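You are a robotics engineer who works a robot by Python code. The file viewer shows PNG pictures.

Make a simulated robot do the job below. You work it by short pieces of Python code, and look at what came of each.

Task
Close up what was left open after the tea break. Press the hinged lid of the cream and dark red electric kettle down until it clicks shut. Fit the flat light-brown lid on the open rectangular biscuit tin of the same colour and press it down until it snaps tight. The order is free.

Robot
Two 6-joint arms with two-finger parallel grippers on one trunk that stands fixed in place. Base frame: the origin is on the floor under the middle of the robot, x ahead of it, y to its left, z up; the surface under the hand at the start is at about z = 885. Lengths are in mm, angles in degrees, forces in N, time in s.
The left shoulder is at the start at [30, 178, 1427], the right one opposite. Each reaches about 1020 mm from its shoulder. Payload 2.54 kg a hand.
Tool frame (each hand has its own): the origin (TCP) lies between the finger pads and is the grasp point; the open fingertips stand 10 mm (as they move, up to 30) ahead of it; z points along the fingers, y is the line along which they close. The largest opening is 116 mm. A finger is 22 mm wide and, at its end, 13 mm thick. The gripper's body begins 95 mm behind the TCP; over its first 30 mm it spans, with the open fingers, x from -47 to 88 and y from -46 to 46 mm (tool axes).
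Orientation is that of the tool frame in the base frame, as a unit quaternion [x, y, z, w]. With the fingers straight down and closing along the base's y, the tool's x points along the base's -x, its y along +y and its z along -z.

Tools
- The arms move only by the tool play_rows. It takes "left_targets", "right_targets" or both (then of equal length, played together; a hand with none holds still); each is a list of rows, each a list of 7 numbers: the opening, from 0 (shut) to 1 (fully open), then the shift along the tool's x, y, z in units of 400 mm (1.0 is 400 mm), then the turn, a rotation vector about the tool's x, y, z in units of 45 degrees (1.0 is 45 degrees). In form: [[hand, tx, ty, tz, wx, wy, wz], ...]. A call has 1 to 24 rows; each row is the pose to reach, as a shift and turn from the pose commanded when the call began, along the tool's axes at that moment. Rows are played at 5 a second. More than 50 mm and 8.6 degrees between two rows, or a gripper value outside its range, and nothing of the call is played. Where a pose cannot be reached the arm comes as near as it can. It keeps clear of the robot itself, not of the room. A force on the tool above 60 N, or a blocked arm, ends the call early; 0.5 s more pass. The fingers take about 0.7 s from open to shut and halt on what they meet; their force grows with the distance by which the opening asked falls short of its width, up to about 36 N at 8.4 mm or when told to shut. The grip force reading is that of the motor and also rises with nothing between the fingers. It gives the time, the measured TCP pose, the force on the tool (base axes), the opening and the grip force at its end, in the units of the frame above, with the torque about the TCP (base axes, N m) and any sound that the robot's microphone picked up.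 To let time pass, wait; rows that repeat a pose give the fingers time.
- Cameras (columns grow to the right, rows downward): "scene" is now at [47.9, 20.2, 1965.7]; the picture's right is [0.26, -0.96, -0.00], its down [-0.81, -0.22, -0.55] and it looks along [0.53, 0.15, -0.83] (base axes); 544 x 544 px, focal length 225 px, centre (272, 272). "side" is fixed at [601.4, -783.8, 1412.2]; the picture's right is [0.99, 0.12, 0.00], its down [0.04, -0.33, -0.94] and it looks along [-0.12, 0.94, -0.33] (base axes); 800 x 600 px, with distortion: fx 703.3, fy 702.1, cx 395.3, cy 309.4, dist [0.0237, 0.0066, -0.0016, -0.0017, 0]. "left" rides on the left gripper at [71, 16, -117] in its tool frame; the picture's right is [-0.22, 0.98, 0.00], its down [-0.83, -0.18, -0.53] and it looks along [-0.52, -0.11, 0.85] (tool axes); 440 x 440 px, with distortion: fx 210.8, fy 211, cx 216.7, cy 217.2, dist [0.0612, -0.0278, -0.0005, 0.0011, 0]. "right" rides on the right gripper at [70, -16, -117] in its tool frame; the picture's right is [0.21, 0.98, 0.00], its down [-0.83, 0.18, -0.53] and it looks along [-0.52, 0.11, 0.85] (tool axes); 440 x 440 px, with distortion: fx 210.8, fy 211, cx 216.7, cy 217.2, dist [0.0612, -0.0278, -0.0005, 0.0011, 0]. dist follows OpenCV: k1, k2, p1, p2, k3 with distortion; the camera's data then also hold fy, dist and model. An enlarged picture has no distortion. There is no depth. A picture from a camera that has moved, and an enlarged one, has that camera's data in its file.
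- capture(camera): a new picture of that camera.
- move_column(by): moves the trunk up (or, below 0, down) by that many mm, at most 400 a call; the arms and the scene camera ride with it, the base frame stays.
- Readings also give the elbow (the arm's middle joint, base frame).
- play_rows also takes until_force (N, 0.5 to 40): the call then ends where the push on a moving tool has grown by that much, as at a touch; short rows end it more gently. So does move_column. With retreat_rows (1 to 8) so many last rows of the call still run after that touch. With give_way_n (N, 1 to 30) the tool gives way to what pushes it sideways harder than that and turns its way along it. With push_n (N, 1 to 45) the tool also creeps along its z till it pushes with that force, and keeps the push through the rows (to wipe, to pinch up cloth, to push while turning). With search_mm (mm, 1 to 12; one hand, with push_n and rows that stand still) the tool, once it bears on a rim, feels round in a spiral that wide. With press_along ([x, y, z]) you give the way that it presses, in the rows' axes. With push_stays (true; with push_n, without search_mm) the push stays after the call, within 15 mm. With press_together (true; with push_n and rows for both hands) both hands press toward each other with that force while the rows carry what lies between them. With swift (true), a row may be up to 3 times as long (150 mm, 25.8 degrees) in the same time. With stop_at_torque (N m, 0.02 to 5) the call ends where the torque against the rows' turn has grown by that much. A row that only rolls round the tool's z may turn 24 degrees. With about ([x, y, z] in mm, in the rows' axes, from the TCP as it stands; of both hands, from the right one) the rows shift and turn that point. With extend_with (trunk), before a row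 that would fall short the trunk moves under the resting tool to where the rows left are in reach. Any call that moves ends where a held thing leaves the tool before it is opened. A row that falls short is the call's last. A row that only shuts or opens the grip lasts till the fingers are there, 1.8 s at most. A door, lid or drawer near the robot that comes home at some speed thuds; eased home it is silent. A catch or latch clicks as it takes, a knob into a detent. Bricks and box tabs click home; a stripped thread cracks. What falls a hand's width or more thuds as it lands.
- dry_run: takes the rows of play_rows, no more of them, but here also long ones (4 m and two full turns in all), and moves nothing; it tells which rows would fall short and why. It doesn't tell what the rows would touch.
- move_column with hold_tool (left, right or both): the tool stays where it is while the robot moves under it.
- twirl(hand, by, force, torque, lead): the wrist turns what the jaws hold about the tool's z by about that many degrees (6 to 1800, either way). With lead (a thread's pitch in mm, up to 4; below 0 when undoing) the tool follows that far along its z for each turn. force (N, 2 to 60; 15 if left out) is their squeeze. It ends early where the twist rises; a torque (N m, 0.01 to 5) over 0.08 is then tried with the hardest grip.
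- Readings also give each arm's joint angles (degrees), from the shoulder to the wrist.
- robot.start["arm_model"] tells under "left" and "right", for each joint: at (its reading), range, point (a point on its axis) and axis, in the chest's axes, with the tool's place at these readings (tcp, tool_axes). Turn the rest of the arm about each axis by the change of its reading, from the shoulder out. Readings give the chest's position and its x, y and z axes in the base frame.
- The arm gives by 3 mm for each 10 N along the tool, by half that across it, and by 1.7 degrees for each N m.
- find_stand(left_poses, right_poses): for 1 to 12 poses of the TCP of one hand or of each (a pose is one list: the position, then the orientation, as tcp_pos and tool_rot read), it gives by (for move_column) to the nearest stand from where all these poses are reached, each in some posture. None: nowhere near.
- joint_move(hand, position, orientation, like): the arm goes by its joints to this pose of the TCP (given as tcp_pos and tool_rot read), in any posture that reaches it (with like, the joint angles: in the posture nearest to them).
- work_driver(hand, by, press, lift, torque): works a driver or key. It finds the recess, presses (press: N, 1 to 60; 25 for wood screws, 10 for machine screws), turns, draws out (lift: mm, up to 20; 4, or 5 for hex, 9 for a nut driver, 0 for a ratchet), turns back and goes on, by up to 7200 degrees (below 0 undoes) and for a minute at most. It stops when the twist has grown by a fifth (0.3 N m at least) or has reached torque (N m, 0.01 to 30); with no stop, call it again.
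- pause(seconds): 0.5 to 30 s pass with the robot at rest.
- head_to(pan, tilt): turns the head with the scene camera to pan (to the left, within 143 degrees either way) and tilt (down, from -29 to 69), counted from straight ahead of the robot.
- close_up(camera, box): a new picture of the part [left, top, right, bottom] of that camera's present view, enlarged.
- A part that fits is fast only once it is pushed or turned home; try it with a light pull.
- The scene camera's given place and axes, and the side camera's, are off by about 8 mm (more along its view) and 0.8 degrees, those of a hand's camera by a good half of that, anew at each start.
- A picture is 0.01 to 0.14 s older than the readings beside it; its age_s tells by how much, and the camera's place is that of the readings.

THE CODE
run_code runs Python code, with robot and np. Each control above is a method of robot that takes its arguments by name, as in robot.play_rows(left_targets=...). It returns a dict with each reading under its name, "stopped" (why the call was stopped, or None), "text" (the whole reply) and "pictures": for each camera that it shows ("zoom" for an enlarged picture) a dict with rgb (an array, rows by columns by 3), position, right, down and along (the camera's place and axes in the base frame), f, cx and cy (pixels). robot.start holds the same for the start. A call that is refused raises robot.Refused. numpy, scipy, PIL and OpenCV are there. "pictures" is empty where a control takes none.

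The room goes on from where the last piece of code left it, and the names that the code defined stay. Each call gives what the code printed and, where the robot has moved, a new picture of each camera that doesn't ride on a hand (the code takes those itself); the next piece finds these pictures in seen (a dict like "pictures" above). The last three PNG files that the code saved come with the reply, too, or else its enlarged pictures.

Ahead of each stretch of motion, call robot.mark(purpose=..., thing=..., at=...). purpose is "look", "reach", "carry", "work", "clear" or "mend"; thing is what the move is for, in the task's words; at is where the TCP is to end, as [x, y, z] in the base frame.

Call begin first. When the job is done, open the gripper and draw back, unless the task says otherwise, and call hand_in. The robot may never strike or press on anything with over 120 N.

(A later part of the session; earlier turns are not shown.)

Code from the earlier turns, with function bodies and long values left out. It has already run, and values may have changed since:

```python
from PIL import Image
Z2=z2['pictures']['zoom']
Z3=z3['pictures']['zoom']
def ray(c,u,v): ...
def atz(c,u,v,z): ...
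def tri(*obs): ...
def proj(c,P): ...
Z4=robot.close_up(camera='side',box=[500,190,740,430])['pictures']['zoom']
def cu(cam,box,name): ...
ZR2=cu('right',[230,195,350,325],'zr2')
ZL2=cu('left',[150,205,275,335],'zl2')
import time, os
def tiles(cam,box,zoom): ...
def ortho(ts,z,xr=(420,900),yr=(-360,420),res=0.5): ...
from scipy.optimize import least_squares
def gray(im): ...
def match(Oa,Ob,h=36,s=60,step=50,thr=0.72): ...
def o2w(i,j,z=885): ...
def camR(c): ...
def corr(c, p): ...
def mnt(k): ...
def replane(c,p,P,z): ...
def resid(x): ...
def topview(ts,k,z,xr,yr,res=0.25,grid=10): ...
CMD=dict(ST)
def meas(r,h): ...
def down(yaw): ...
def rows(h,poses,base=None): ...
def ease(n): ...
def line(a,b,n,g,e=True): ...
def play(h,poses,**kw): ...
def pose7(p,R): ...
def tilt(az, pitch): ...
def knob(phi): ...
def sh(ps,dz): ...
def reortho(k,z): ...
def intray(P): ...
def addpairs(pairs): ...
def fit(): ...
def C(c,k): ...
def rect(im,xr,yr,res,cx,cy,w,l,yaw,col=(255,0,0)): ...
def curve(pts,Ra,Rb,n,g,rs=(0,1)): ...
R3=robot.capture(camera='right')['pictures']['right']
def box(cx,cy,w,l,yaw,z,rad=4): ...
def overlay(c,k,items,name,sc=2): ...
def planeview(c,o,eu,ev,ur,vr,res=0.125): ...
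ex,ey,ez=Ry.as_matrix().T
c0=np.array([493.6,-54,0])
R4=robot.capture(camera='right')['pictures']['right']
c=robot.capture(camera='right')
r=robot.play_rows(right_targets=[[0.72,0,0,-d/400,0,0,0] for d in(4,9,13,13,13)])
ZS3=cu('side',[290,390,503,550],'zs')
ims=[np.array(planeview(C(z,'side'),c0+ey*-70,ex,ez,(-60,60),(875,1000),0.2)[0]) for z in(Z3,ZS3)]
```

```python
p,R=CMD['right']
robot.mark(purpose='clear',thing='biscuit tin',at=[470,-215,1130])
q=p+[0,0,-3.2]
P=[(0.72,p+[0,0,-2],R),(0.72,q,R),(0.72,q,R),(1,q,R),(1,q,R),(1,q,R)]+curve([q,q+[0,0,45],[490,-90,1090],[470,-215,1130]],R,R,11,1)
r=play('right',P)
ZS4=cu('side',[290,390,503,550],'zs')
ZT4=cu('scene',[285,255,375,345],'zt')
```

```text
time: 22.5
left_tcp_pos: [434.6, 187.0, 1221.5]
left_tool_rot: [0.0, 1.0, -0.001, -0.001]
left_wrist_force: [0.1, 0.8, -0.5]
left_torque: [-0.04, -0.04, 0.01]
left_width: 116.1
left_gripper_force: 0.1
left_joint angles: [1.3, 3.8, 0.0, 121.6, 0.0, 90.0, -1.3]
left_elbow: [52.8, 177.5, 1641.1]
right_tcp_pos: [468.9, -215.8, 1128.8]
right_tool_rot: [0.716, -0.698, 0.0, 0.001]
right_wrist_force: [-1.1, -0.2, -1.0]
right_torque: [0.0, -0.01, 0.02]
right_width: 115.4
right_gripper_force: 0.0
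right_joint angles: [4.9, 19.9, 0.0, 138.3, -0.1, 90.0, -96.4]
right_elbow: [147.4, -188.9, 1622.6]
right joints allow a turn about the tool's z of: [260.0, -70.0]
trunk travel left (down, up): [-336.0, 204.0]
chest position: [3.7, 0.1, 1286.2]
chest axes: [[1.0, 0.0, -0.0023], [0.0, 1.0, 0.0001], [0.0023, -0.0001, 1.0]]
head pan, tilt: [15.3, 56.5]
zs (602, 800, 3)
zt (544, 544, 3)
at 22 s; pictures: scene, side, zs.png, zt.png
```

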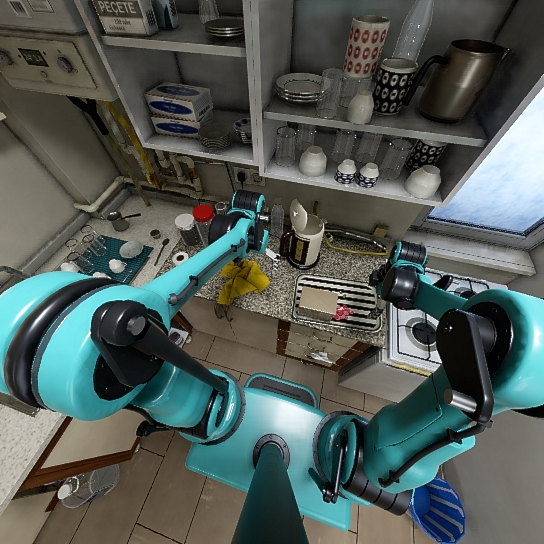

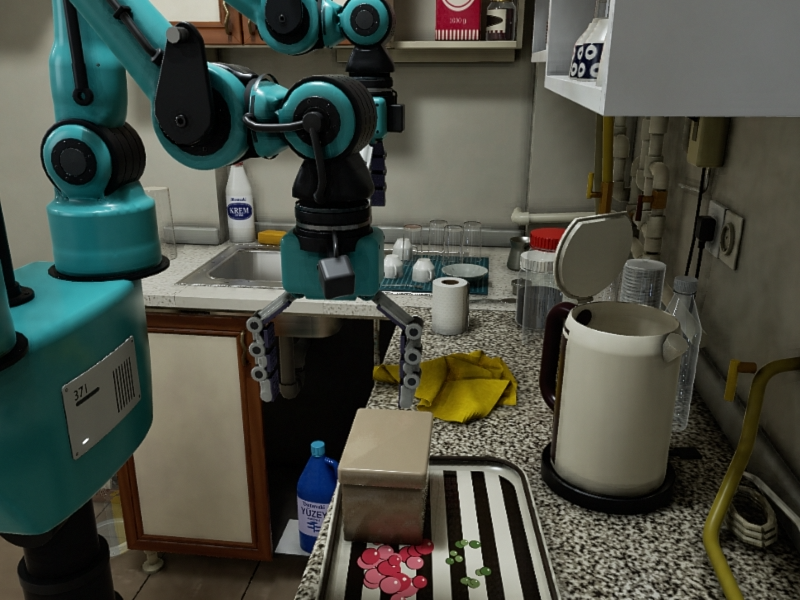

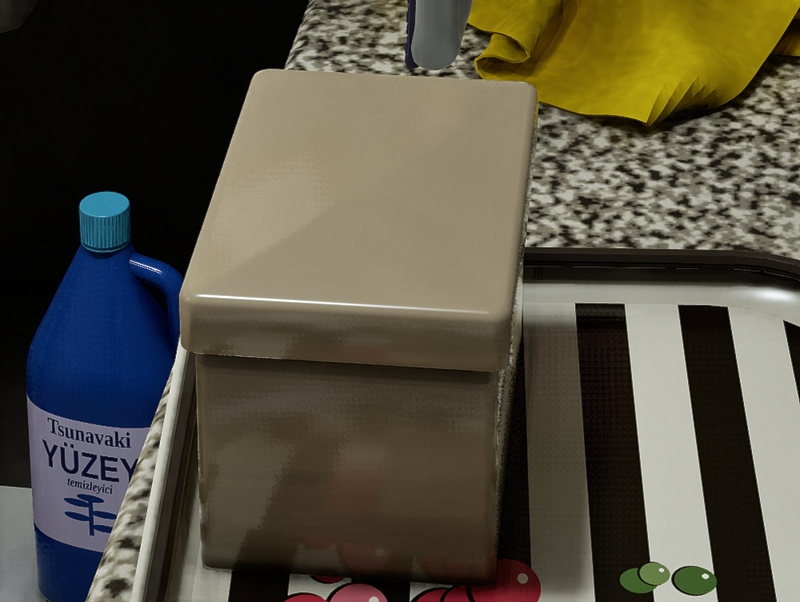

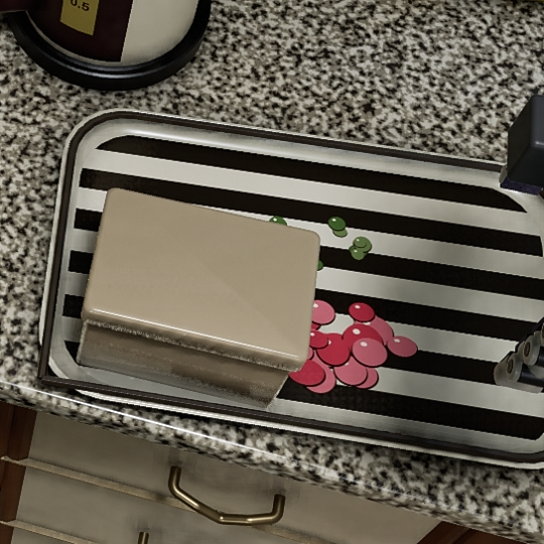

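```python
cZ2,cZ4,cR2,cL2=C(Z2,'scene'),C(Z4,'side'),C(ZR2,'right0'),C(ZL2,'left0')
kn=tri((cZ2,216,196),(cR2,347,326),(cL2,233,323));print('knob top',kn)
hg=tri((cZ2,221,268),(cZ4,310,277),(cL2,224,224));print('hinge',hg)
cn=tri((cZ2,287,196),(cZ4,290,70),(cL2,139,367));cf=tri((cZ2,231,116),(cZ4,415,55),(cL2,260,421),(cR2,334,418));print(cn,cf)
print('spout',tri((cZ2,386,220),(cZ4,544,381),(cR2,90,287)))
rim=[(cZ4,[(279,308),(300,336),(350,356),(420,366),(490,364),(546,335),(520,304),(450,285),(380,279),(320,284)]),(cR2,[(112,270),(125,228),(160,207),(200,201),(240,208),(235,303),(180,316),(135,305)]),(cZ2,[(300,184),(340,194),(372,225),(376,270),(345,298),(305,305),(270,299)])]
def rr(x): return [np.linalg.norm(atz(c,u,v,x[2])[:2]-x[:2])-x[3] for c,pts in rim for u,v in pts]
s=least_squares(rr,[775,62,1115,65]);print('rim',s.x,np.std(s.fun));RIM=s.x
S1=C(seen['scene'],'scene');S0=C(robot.start['pictures']['scene'],'scene');D0=C(seen['side'],'side')
ZC1=cu('scene',[370,140,470,240],'zc1');ZC2=cu('side',[520,30,680,150],'zc2')
ZK=cu('left',[150,270,290,410],'zk')
```

```text
knob top (array([ 720.21,  125.12, 1207.16]), [0.166731757588574, 0.26991415404540364, 0.16653555461460423])
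hinge (array([ 728.53,  116.31, 1118.39]), [1.2384753134547426, 0.7912815750136003, 0.45167615082372337])
(array([ 705.36,   73.7 , 1238.45]), [1.639908997617826, 0.9738716892256931, 1.4516276511108641]) (array([ 773.15,  129.33, 1237.16]), [0.8221735873406449, 0.7349824105678523, 0.6495806044204364, 0.45279143414722517])
spout (array([ 821.57,   -2.63, 1111.26]), [1.6161639212077623, 0.9309934613549269, 1.309093996248095])
rim [ 771.9    61.91 1116.52   64.27] 1.4138625821189879
zc1 (544, 544, 3)
zc2 (602, 800, 3)
zk (440, 440, 3)
at 22 s; pictures: zc1.png, zc2.png, zk.png
```

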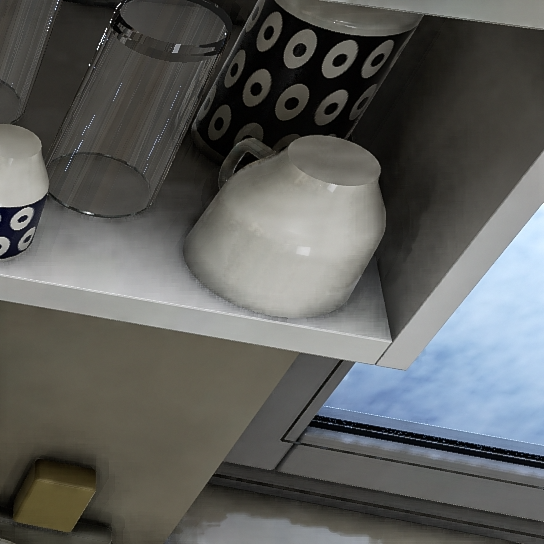

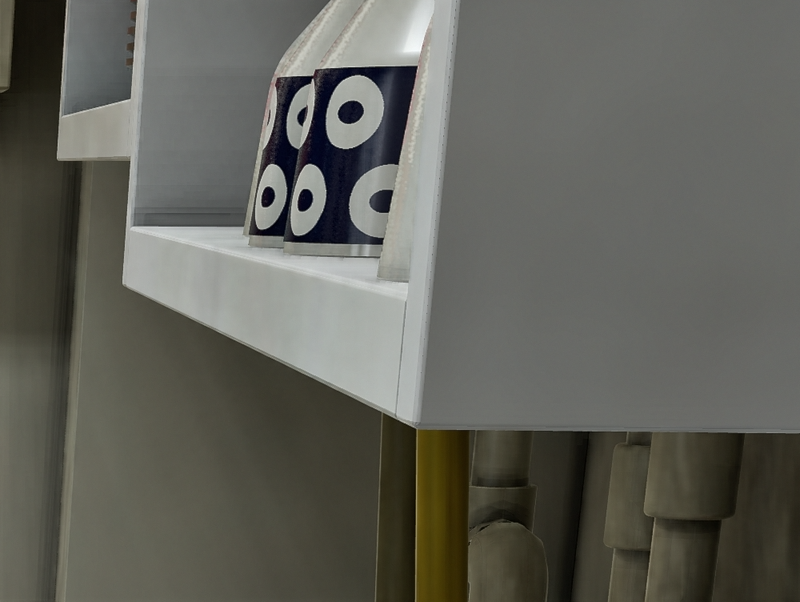

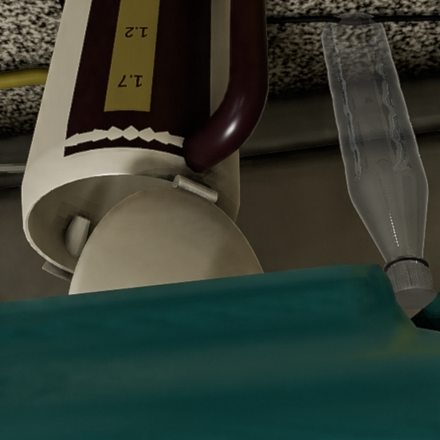

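```python
cab=tri((C(ZC1,'scene'),406,370),(C(ZC2,'side'),418,429));print('cupboard corner',cab)
print(atz(C(ZC2,'side'),122,285,cab[0][2]),atz(C(ZC1,'scene'),0,300,cab[0][2]),atz(cZ2,64,33,cab[0][2]))
Hh=hg[0].copy();uu=np.r_[RIM[:2]-Hh[:2],0];print(np.linalg.norm(uu));uu/=np.linalg.norm(uu);print(np.degrees(np.arctan2(uu[1],uu[0])))
ZZ=np.array([0,0,1.]);ww=np.cross(ZZ,uu)
for n_,q in(('knob',kn[0]),('cn',cn[0]),('cf',cf[0])): q=q-Hh;print(n_,q@uu,q@ww,q[2],np.hypot(q@uu,q[2]),np.degrees(np.arctan2(q[2],q@uu)))
ims=[]
for c_ in(cR2,C(ZK,'left3'),cZ4):
    pass
im,d=planeview(cR2,Hh,uu,ZZ,(-40,150),(-20,140),0.2)
for v in range(-20,140,10): i=(140-v)/.2;d.line([(0,i),(10,i)],fill=(0,255,255));d.text((12,i-5),str(v),fill=(0,255,255))
im.save('o1.png')
```

```text
cupboard corner (array([ 669.33, -318.23, 1384.27]), [0.006699539198843197, 0.006699539198900198])
[ 666.74  246.68 1384.27] [ 667.82 -109.6  1384.27] [ 666.06  221.62 1384.27]
69.57569572190938
-51.43954007639003
knob -12.07697389437319 -1.0192118580043785 88.76367639688192 89.58149109015625 97.74795153340429
cn 18.872364953745432 -44.67761703937267 120.06127875430275 121.53549611148895 81.06680533890597
cf 17.631154155897953 43.00087297681073 118.76778242801402 120.06932888850972 81.55607203854404
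at 22 s; pictures: o1.png
```

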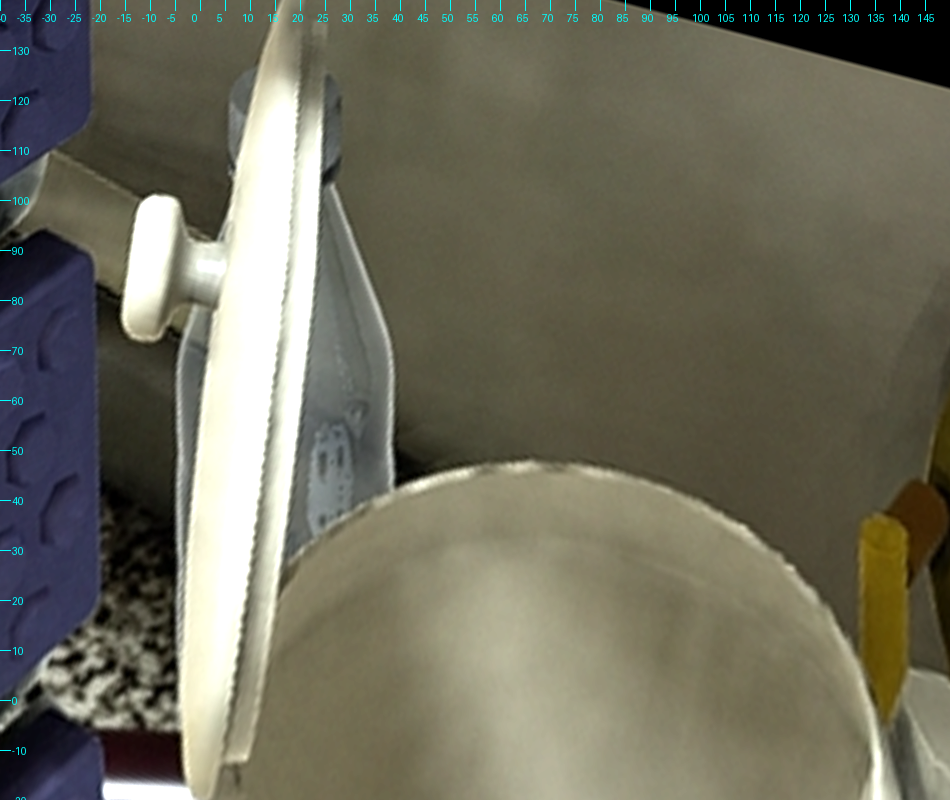

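```python
CP=np.array([9,0,30.])
def Kpt(th,al=86,nn=25.5):
    t=np.radians(th);return Hh+al*(np.cos(t)*uu+np.sin(t)*ZZ)+nn*(-np.sin(t)*uu+np.cos(t)*ZZ)
def kpose(th,nn=25.5,al=85):
    R=tilt(-30,np.interp(th,[0,81],[37,20]));return Kpt(th,al,nn)-R.apply(CP),R
def clear(p,R):
    out=[]
    for q,rad in(([0,0,-245],62),([0,0,-180],45),([-47,25,-150],5),([-47,-25,-150],5),([-47,25,-95],5),([-47,-25,-95],5)):
        w=p+R.apply(q);out.append(np.hypot(max(667-w[0],0),max(1384-w[2],0))-rad)
    return np.array(out)
pre=kpose(81.3,nn=25.5+28,al=83)
print(pre[0])
CMD['left']=meas(r,'left')
PA=line(CMD['left'],pre,16,1);PA=[(max(0,1-(i+1)/8),p_,R_) for i,(g,p_,R_) in enumerate(PA)]
arc=[(0,*kpose(t)) for t in(81,65,50,35,20,0,-5)]
for g,p_,R_ in PA[3::4]+arc: print(p_,clear(p_,R_),'camera',p_+R_.apply([88,16,-105]))
d=robot.dry_run(left_targets=rows('left',PA+arc));print(d['text'])
```

```text
[ 681.65  160.4  1227.25]
[ 473.2   182.84 1222.4 ] [176.26 181.46 168.18 171.88 169.02 171.81] camera [ 369.07  210.67 1308.47]
[ 558.12  173.7  1224.37] [178.07 160.65 140.48 153.07 123.93 133.96] camera [ 435.27  226.27 1258.55]
[ 643.04  164.56 1226.35] [151.75 129.4  108.33 128.04  89.26 103.62] camera [ 527.68  236.72 1203.82]
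[ 681.65  160.4  1227.25] [136.62 117.61  96.57 117.44  82.91  95.83] camera [ 578.13  238.64 1180.47]
[ 699.37  138.16 1225.05] [121.14 105.02  84.63 103.73  79.35  88.09] camera [ 595.86  216.4  1178.27]
[ 715.76  118.28 1226.36] [96.07 82.85 64.13 81.59 71.82 75.23] camera [ 610.06  197.78 1187.2 ]
[ 730.64  100.28 1221.34] [75.03 66.95 52.97 66.29 73.2  73.32] camera [ 623.26  180.75 1189.45]
[ 744.1    84.11 1210.7 ] [57.26 57.49 53.33 59.69 80.45 80.45] camera [ 635.37  165.36 1186.17]
[ 755.27   70.84 1195.24] [44.08 55.76 62.99 63.93 92.79 92.79] camera [ 645.55  152.67 1178.16]
[ 765.46   59.12 1169.13] [ 35.91  64.67  82.06  82.06 115.16 115.16] camera [ 654.97  141.38 1162.04]
[ 766.64   57.63 1161.63] [ 40.41  71.72  89.56  89.56 122.66 122.66] camera [ 656.16  139.9  1154.54]
every row is in reach
at 22 s; pictures: scene, side
```

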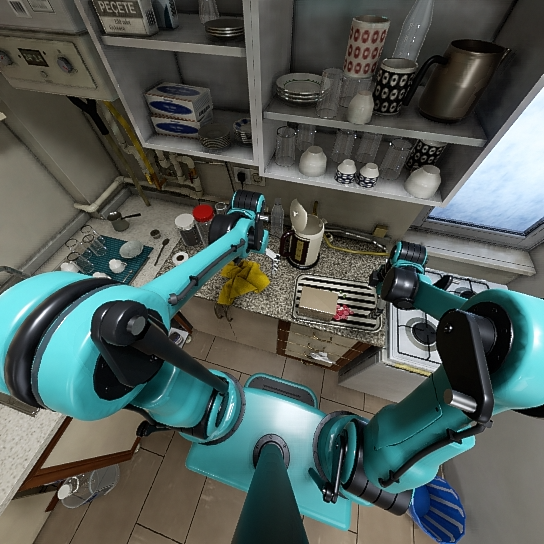

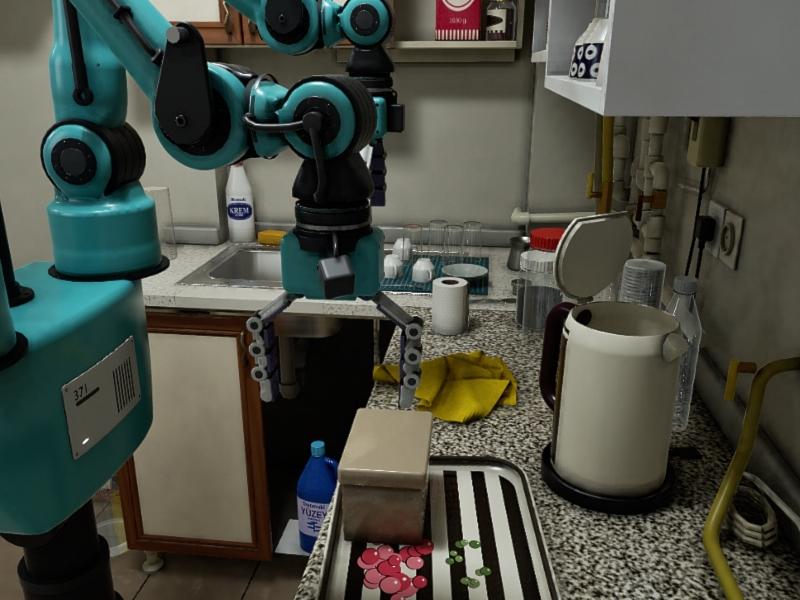

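```python
robot.mark(purpose='reach',thing='hinged lid of the electric kettle',at=[float(x) for x in pre[0]])
r=play('left',PA)
L4=robot.capture(camera='left')['pictures']['left'];Image.fromarray(L4['rgb']).resize((880,880),Image.LANCZOS).save('l4.png')
p,R=meas(r,'left')
def tipbox(p,R,z=30): return p+R.apply([[11,13,z],[11,-13,z],[-11,-13,z],[-11,13,z],[11,13,z]])
def knobring(th,rad=12):
    t=np.radians(th);a=np.cos(t)*uu+np.sin(t)*ZZ;return np.array([Kpt(th)+rad*(np.cos(s)*a+np.sin(s)*ww) for s in np.linspace(0,2*np.pi,25)])
it=[(tipbox(p,R),(255,0,0)),(knobring(81.3),(0,255,0))]
a=robot.close_up(camera='left',box=[150,130,290,270])['pictures']['zoom'];b=robot.close_up(camera='scene',box=[250,170,340,260])['pictures']['zoom'];c=robot.close_up(camera='side',box=[480,170,680,320])['pictures']['zoom']
A=overlay(a,'left',it,'t',2);B=overlay(b,'scene',it,'t',2).resize((880,880));os.remove('t.png')
Image.fromarray(np.hstack([np.array(A),np.array(B)])).save('o1.png');overlay(c,'side',it,'o2',1);
```

```text
time: 27.0
left_tcp_pos: [681.0, 161.2, 1229.6]
left_tool_rot: [0.212, 0.791, -0.146, 0.555]
left_wrist_force: [-0.1, 0.2, 0.0]
left_torque: [0.02, -0.03, 0.01]
left_width: 0.0
left_gripper_force: 30.4
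left_joint angles: [12.3, 30.7, 0.0, 147.3, 61.5, 45.5, -69.6]
left_elbow: [205.6, 216.4, 1591.8]
right_tcp_pos: [468.9, -215.5, 1128.8]
right_tool_rot: [0.716, -0.698, 0.001, 0.001]
right_wrist_force: [0.4, 0.0, 0.3]
right_torque: [-0.02, 0.0, 0.03]
right_width: 115.4
right_gripper_force: 0.0
right_joint angles: [4.8, 19.9, 0.0, 138.3, -0.2, 90.0, -96.3]
right_elbow: [147.4, -188.9, 1622.6]
left joints allow a turn about the tool's z of: [100.0, -240.0]
trunk travel left (down, up): [-336.0, 204.0]
chest position: [4.6, 1.0, 1285.3]
chest axes: [[1.0, 0.0, -0.0028], [0.0, 1.0, -0.0001], [0.0028, 0.0001, 1.0]]
head pan, tilt: [15.3, 56.5]
at 27 s; pictures: scene, side, l4.png, o1.png, o2.png
```

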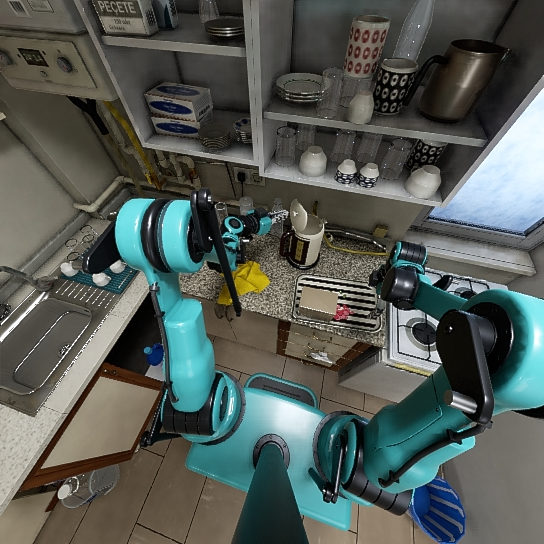

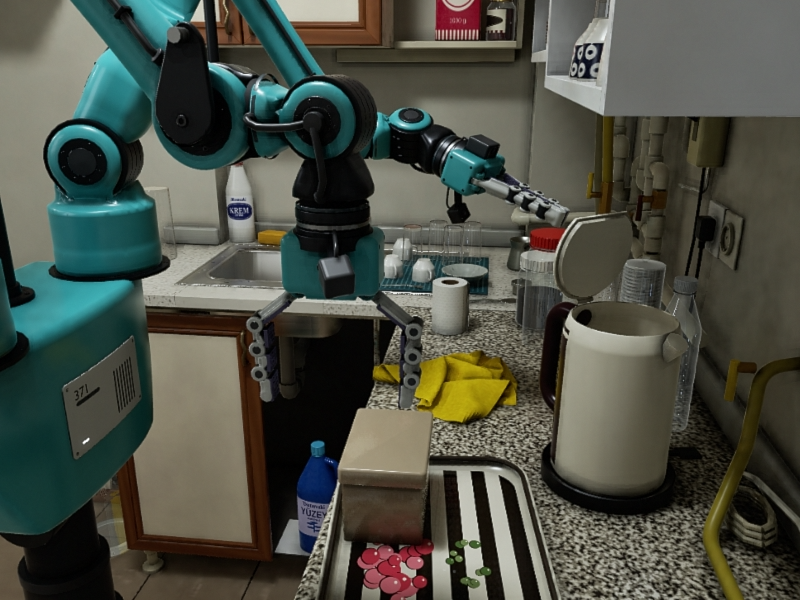

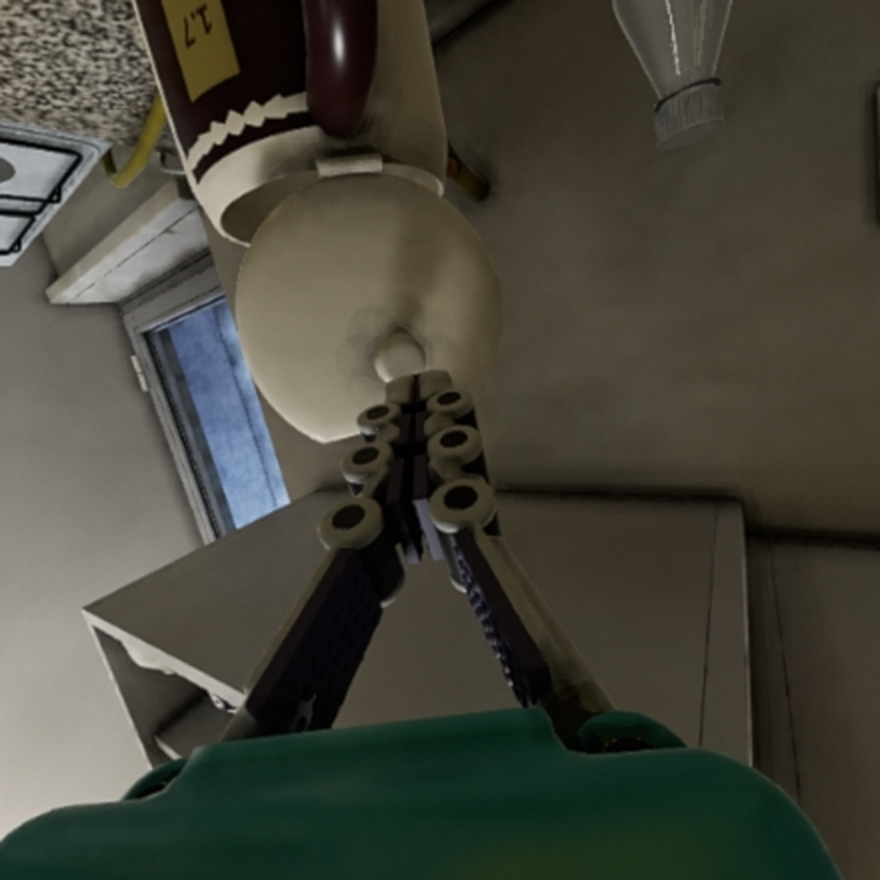

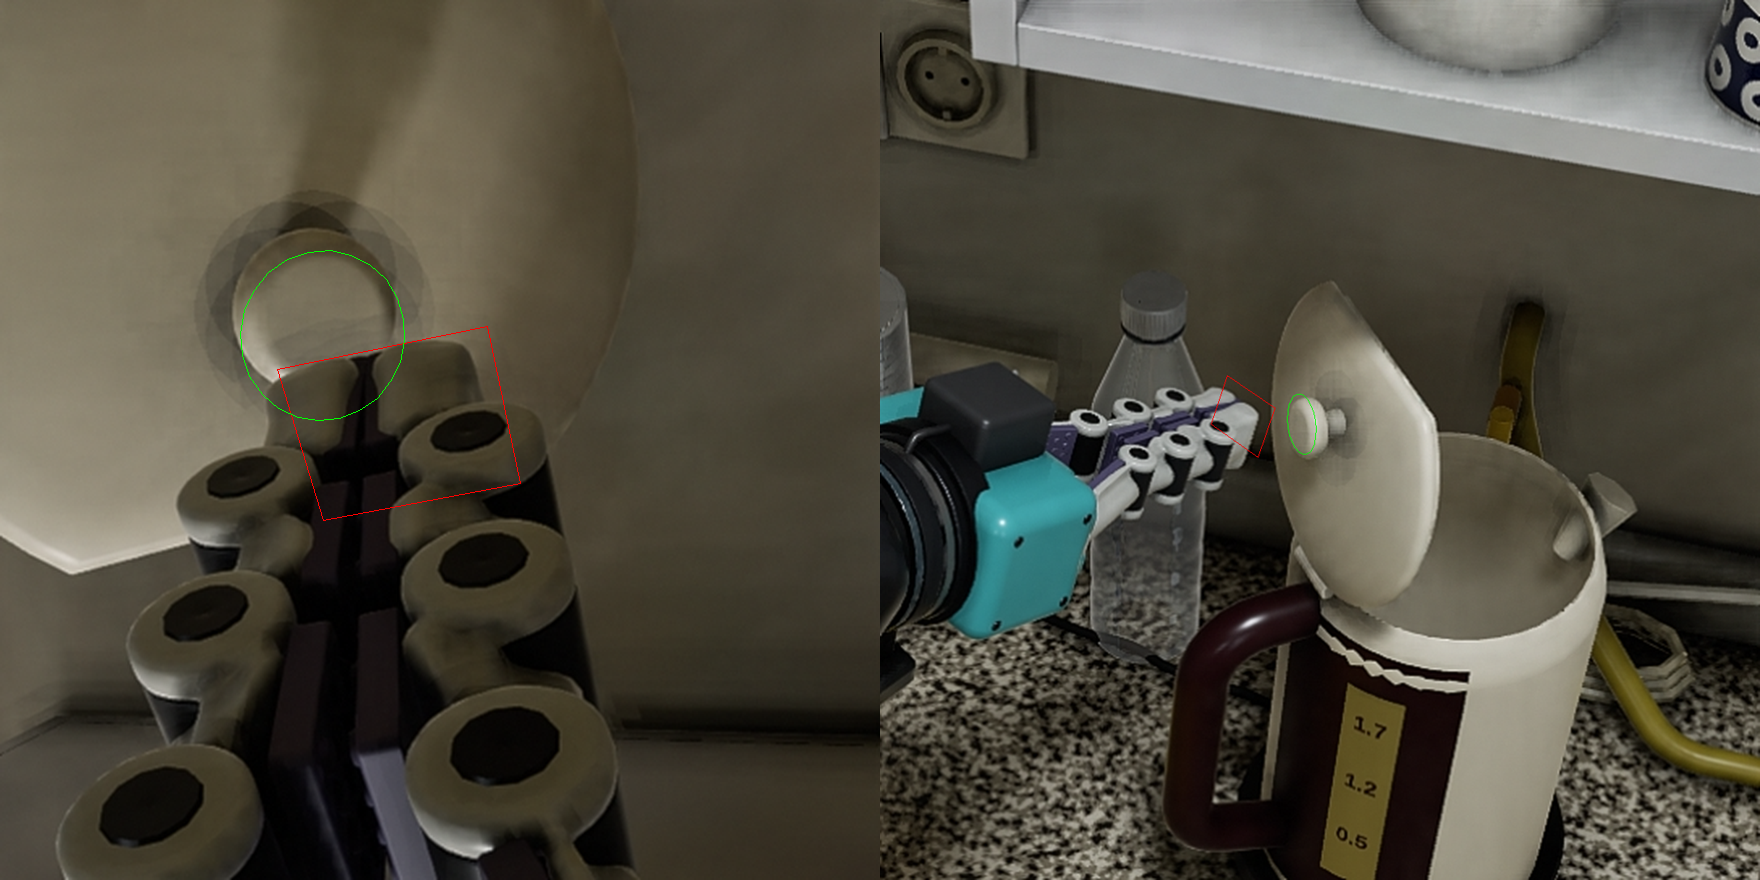

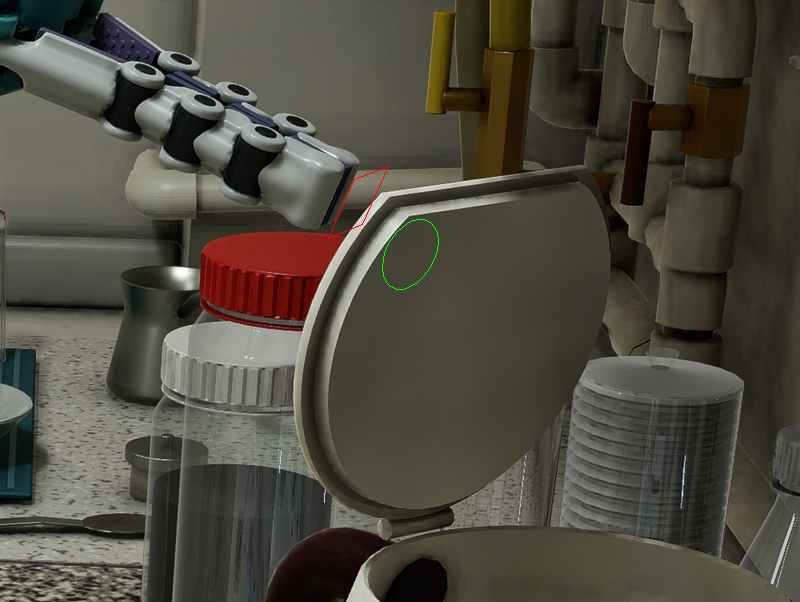

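```python
CP=np.array([9.5,0,21.5])
P=[(0,*kpose(81.3,nn=25.5+d,al=83)) for d in(26,14,3)]+[(0,*kpose(t,al=np.interp(t,[40,81],[85,83]))) for t in np.arange(76,-6,-5.0)]
print(len(P),min(clear(p_,R_).min() for g,p_,R_ in P))
robot.mark(purpose='work',thing='hinged lid of the electric kettle',at=[float(x) for x in kpose(0)[0]])
r=play('left',P,until_force=6)
p,R=meas(r,'left');q=p+R.apply(CP)-Hh;print('tip rel. hinge',q@uu,q@ww,q[2])
c=cu('side',[500,220,720,385],'o2');b=cu('scene',[255,180,345,270],'o1');a=cu('left',[90,60,350,320],'o3')
```

```text
20 35.020976731485135
time: 34.3
left_tcp_pos: [770.5, 57.4, 1172.7]
left_tool_rot: [0.232, 0.861, -0.114, 0.437]
left_wrist_force: [0.1, -0.4, 0.3]
left_torque: [-0.02, 0.02, -0.01]
left_width: 0.0
left_gripper_force: 29.9
left_joint angles: [-2.2, 41.6, 0.0, 135.2, 32.3, 44.3, -41.9]
left_elbow: [264.7, 170.7, 1551.1]
right_tcp_pos: [469.0, -216.0, 1128.6]
right_tool_rot: [0.716, -0.698, 0.0, 0.002]
right_wrist_force: [0.1, 0.0, 0.2]
right_torque: [-0.02, 0.02, 0.01]
right_width: 115.4
right_gripper_force: 0.1
right_joint angles: [4.8, 19.8, 0.0, 138.3, -0.2, 90.0, -96.3]
right_elbow: [147.7, -187.5, 1619.9]
left joints allow a turn about the tool's z of: [130.0, -210.0]
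trunk travel left (down, up): [-336.0, 204.0]
chest position: [4.2, 0.2, 1287.2]
chest axes: [[1.0, -0.0001, -0.0031], [0.0001, 1.0, 0.0003], [0.0031, -0.0003, 1.0]]
head pan, tilt: [15.2, 56.5]
heard: click
stopped in row 20 (left hand): the force on the tool changed by as much as was asked; the commanded pose now lies on the row's line, as far along as the tool got
tip rel. hinge 83.07572020553229 0.502536610955131 33.92795421228175
o2 (602, 800, 3)
o1 (544, 544, 3)
o3 (440, 440, 3)
at 34 s; pictures: scene, side, o2.png, o1.png, o3.png
```

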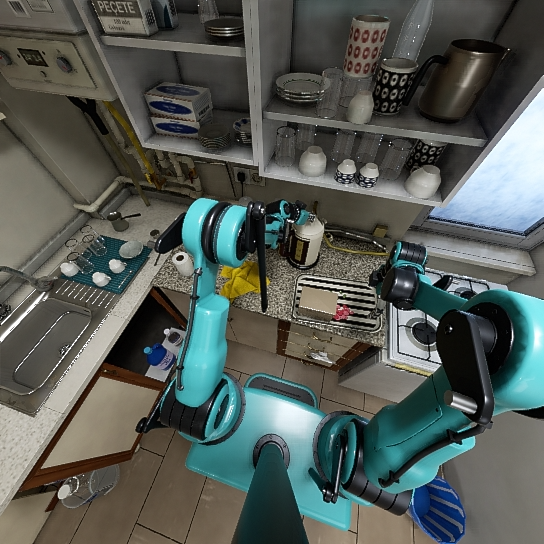

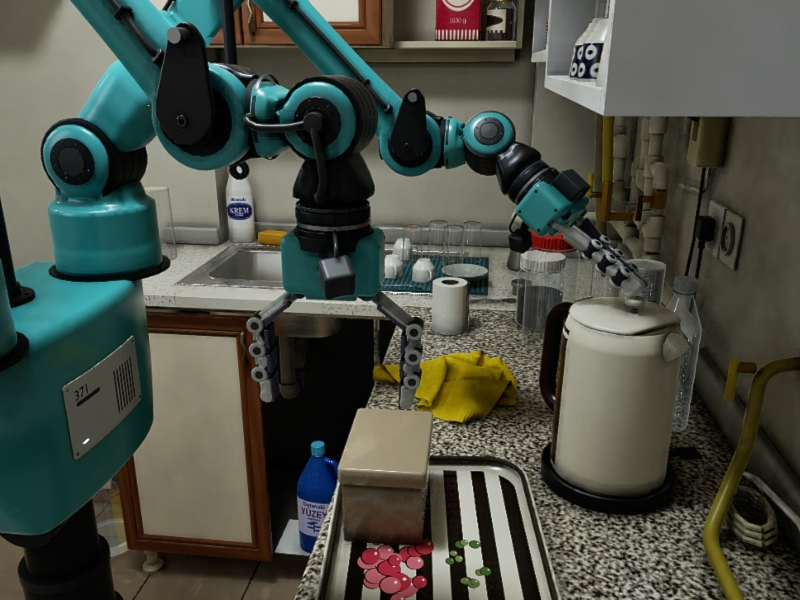

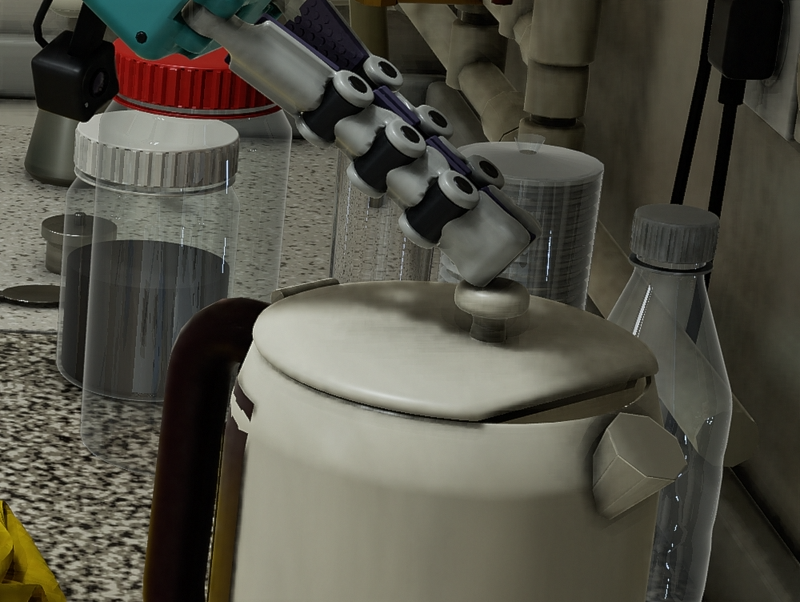

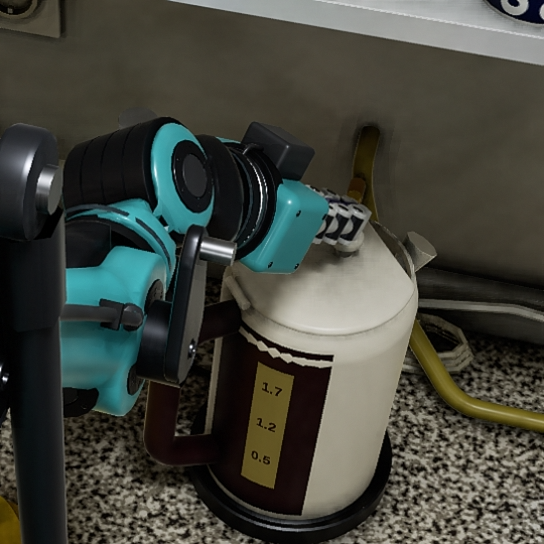

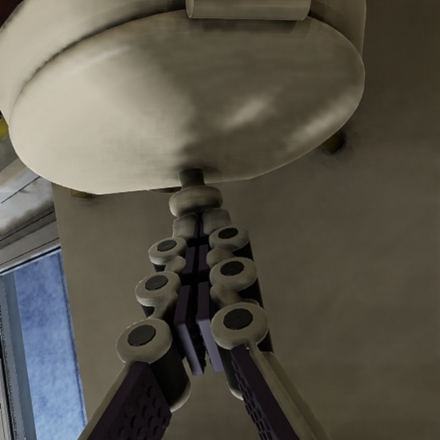

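```python
cs=C(c,'side');cb=C(b,'scene')
def onplane(cam,u,v,w):
    o,d=ray(cam,u,v);t=(w-(o-Hh)@ww)/(d@ww);q=o+t*d-Hh;return q@uu,q[2],np.degrees(np.arctan2(q[2],q@uu))
print('near corner',onplane(cs,482,419,-44),'far',onplane(cs,655,373,44),'knob',onplane(cs,492,284,0))
print('open: near',onplane(cZ4,290,70,-44),onplane(cZ4,415,55,44))
e=robot.close_up(camera='side',box=[560,275,694,375])['pictures']['zoom']
ring=np.array([[RIM[0]+RIM[3]*np.cos(s),RIM[1]+RIM[3]*np.sin(s),RIM[2]] for s in np.linspace(0,2*np.pi,73)])
Image.fromarray(np.clip(e['rgb']*1.3,0,255).astype(np.uint8)).resize((1600,1204),Image.LANCZOS).save('o1.png')
f=robot.close_up(camera='right',box=[40,280,200,440])['pictures']['zoom'];print(proj(C(robot.capture(camera='right')['pictures']['right'],'right'),[RIM[:3]]))
Image.fromarray(f['rgb']).resize((880,880),Image.LANCZOS).save('o2.png')
```

```text
near corner (np.float64(122.03271413999566), np.float64(1.2911951195599158), np.float64(0.6062085142666518)) far (np.float64(118.25278543216596), np.float64(-0.8964563179263223), np.float64(-0.4343422393571986)) knob (np.float64(83.38033171388066), np.float64(28.023583656823575), np.float64(18.577159698349103))
open: near (np.float64(16.859697505238646), np.float64(119.48149951209507), np.float64(81.9681817828139)) (np.float64(16.231740839947914), np.float64(117.82281259955153), np.float64(82.15607913659242))
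[[-77.2 350. ]]
at 34 s; pictures: o1.png, o2.png
```

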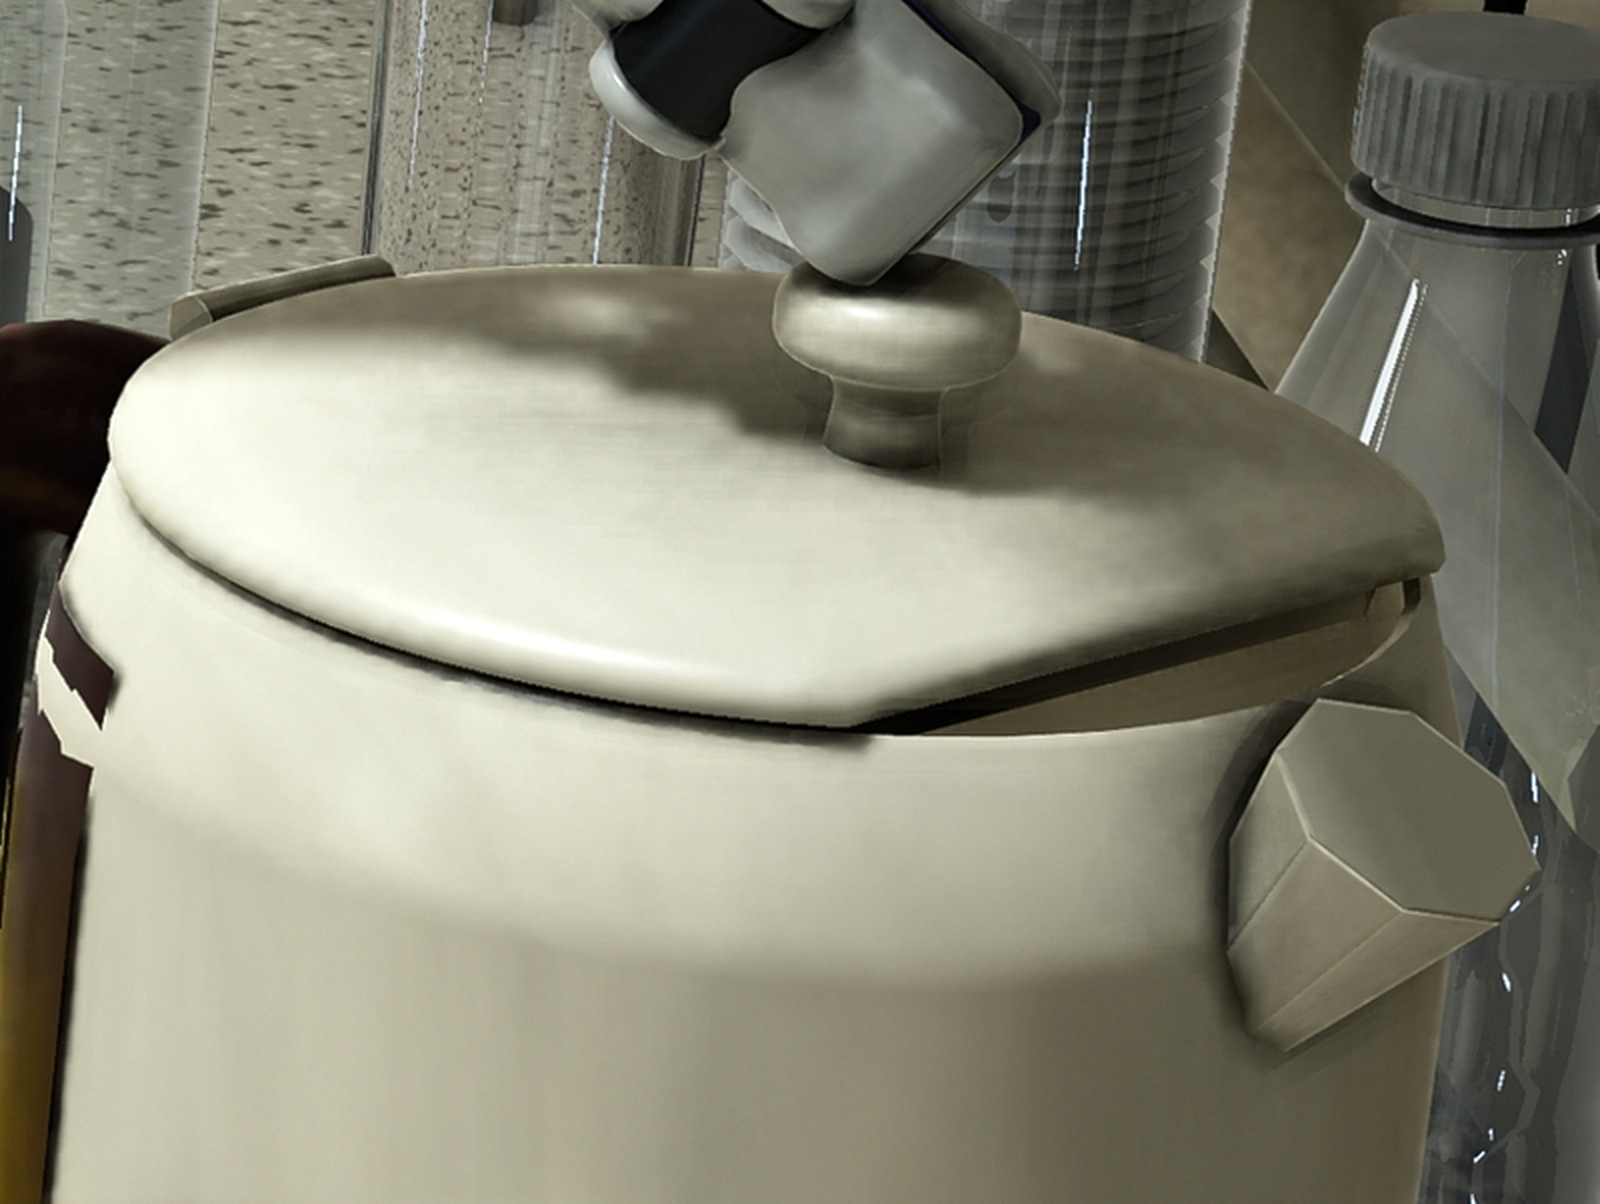

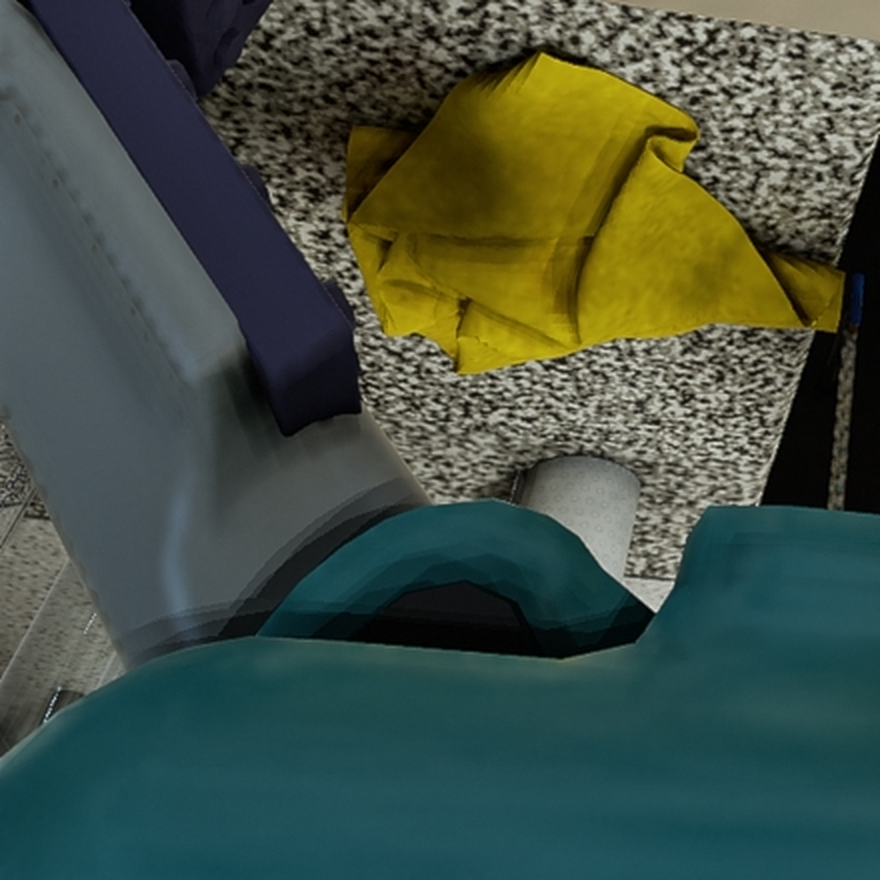

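```python
p,R=CMD['left']
end=[590,165,1235]
P=curve([p,p+[-18,10,22],[680,110,1220],end],R,R,11,[0,0,0,0.2,0.45,0.7,1,1,1,1,1])
print(min(clear(p_,R_).min() for g,p_,R_ in P))
robot.mark(purpose='clear',thing='electric kettle',at=end)
r=play('left',P)
c=cu('side',[500,260,767,460],'o2');b=cu('scene',[265,195,395,345],'o1')
cs=C(c,'side')
```

```text
31.980965321339653
time: 36.9
left_tcp_pos: [589.4, 164.4, 1236.7]
left_tool_rot: [0.23, 0.865, -0.115, 0.432]
left_wrist_force: [0.3, 0.6, 0.1]
left_torque: [-0.03, 0.0, 0.03]
left_width: 116.1
left_gripper_force: 0.1
left_joint angles: [12.4, 13.3, 0.0, 139.0, 42.1, 53.6, -56.7]
left_elbow: [111.4, 197.5, 1632.0]
right_tcp_pos: [469.0, -215.6, 1128.8]
right_tool_rot: [0.716, -0.698, 0.0, 0.002]
right_wrist_force: [1.0, -0.5, -0.1]
right_torque: [0.02, 0.0, 0.0]
right_width: 115.4
right_gripper_force: 0.0
right_joint angles: [4.8, 19.9, 0.0, 138.3, -0.2, 90.0, -96.3]
right_elbow: [150.0, -189.2, 1619.4]
left joints allow a turn about the tool's z of: [110.0, -230.0]
trunk travel left (down, up): [-336.0, 204.0]
chest position: [2.7, 0.7, 1286.8]
chest axes: [[1.0, 0.0, -0.0025], [0.0, 1.0, -0.0001], [0.0025, 0.0001, 1.0]]
head pan, tilt: [15.3, 56.5]
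o2 (602, 800, 3)
o1 (544, 544, 3)
at 37 s; pictures: scene, side, o2.png, o1.png
```

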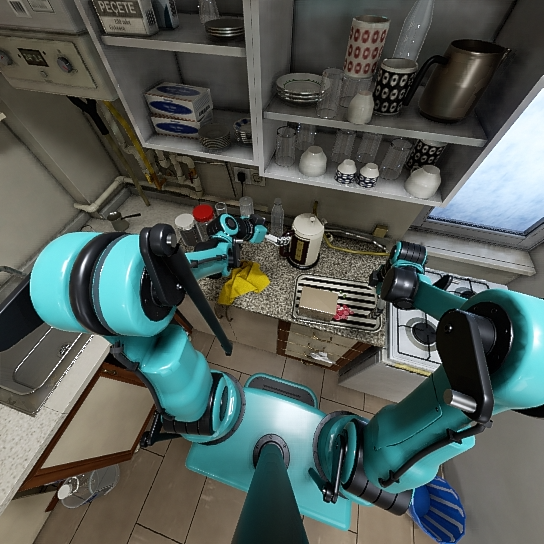

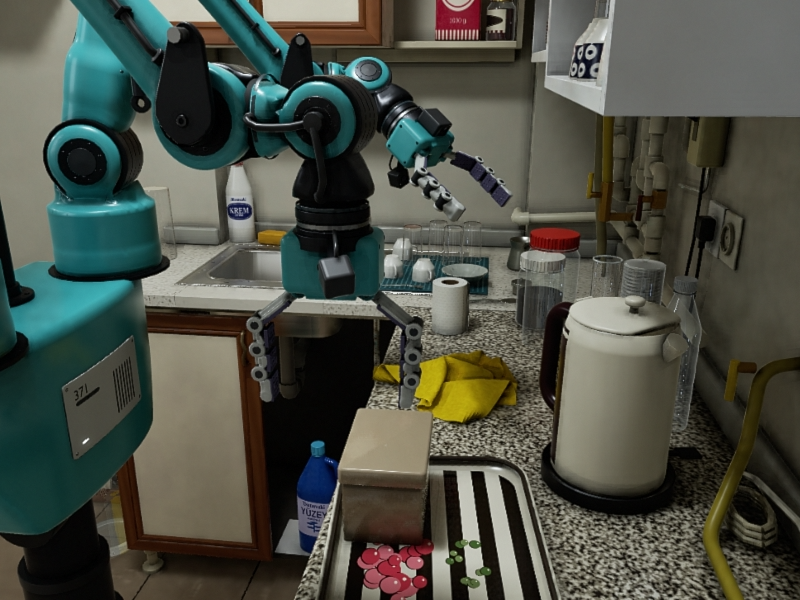

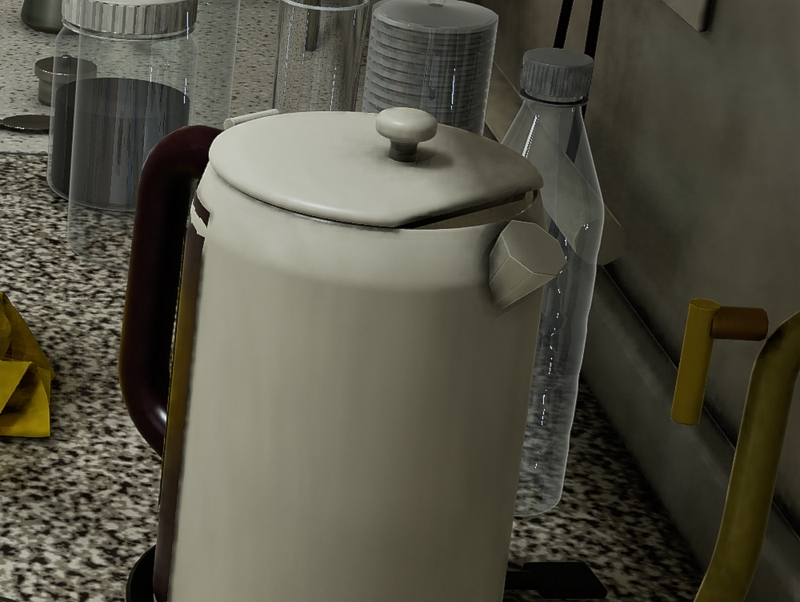

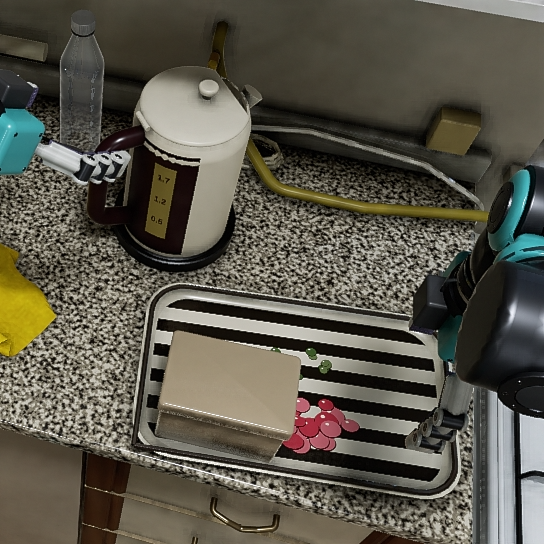

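Request:
hand_in()

```text
Handed in.
```

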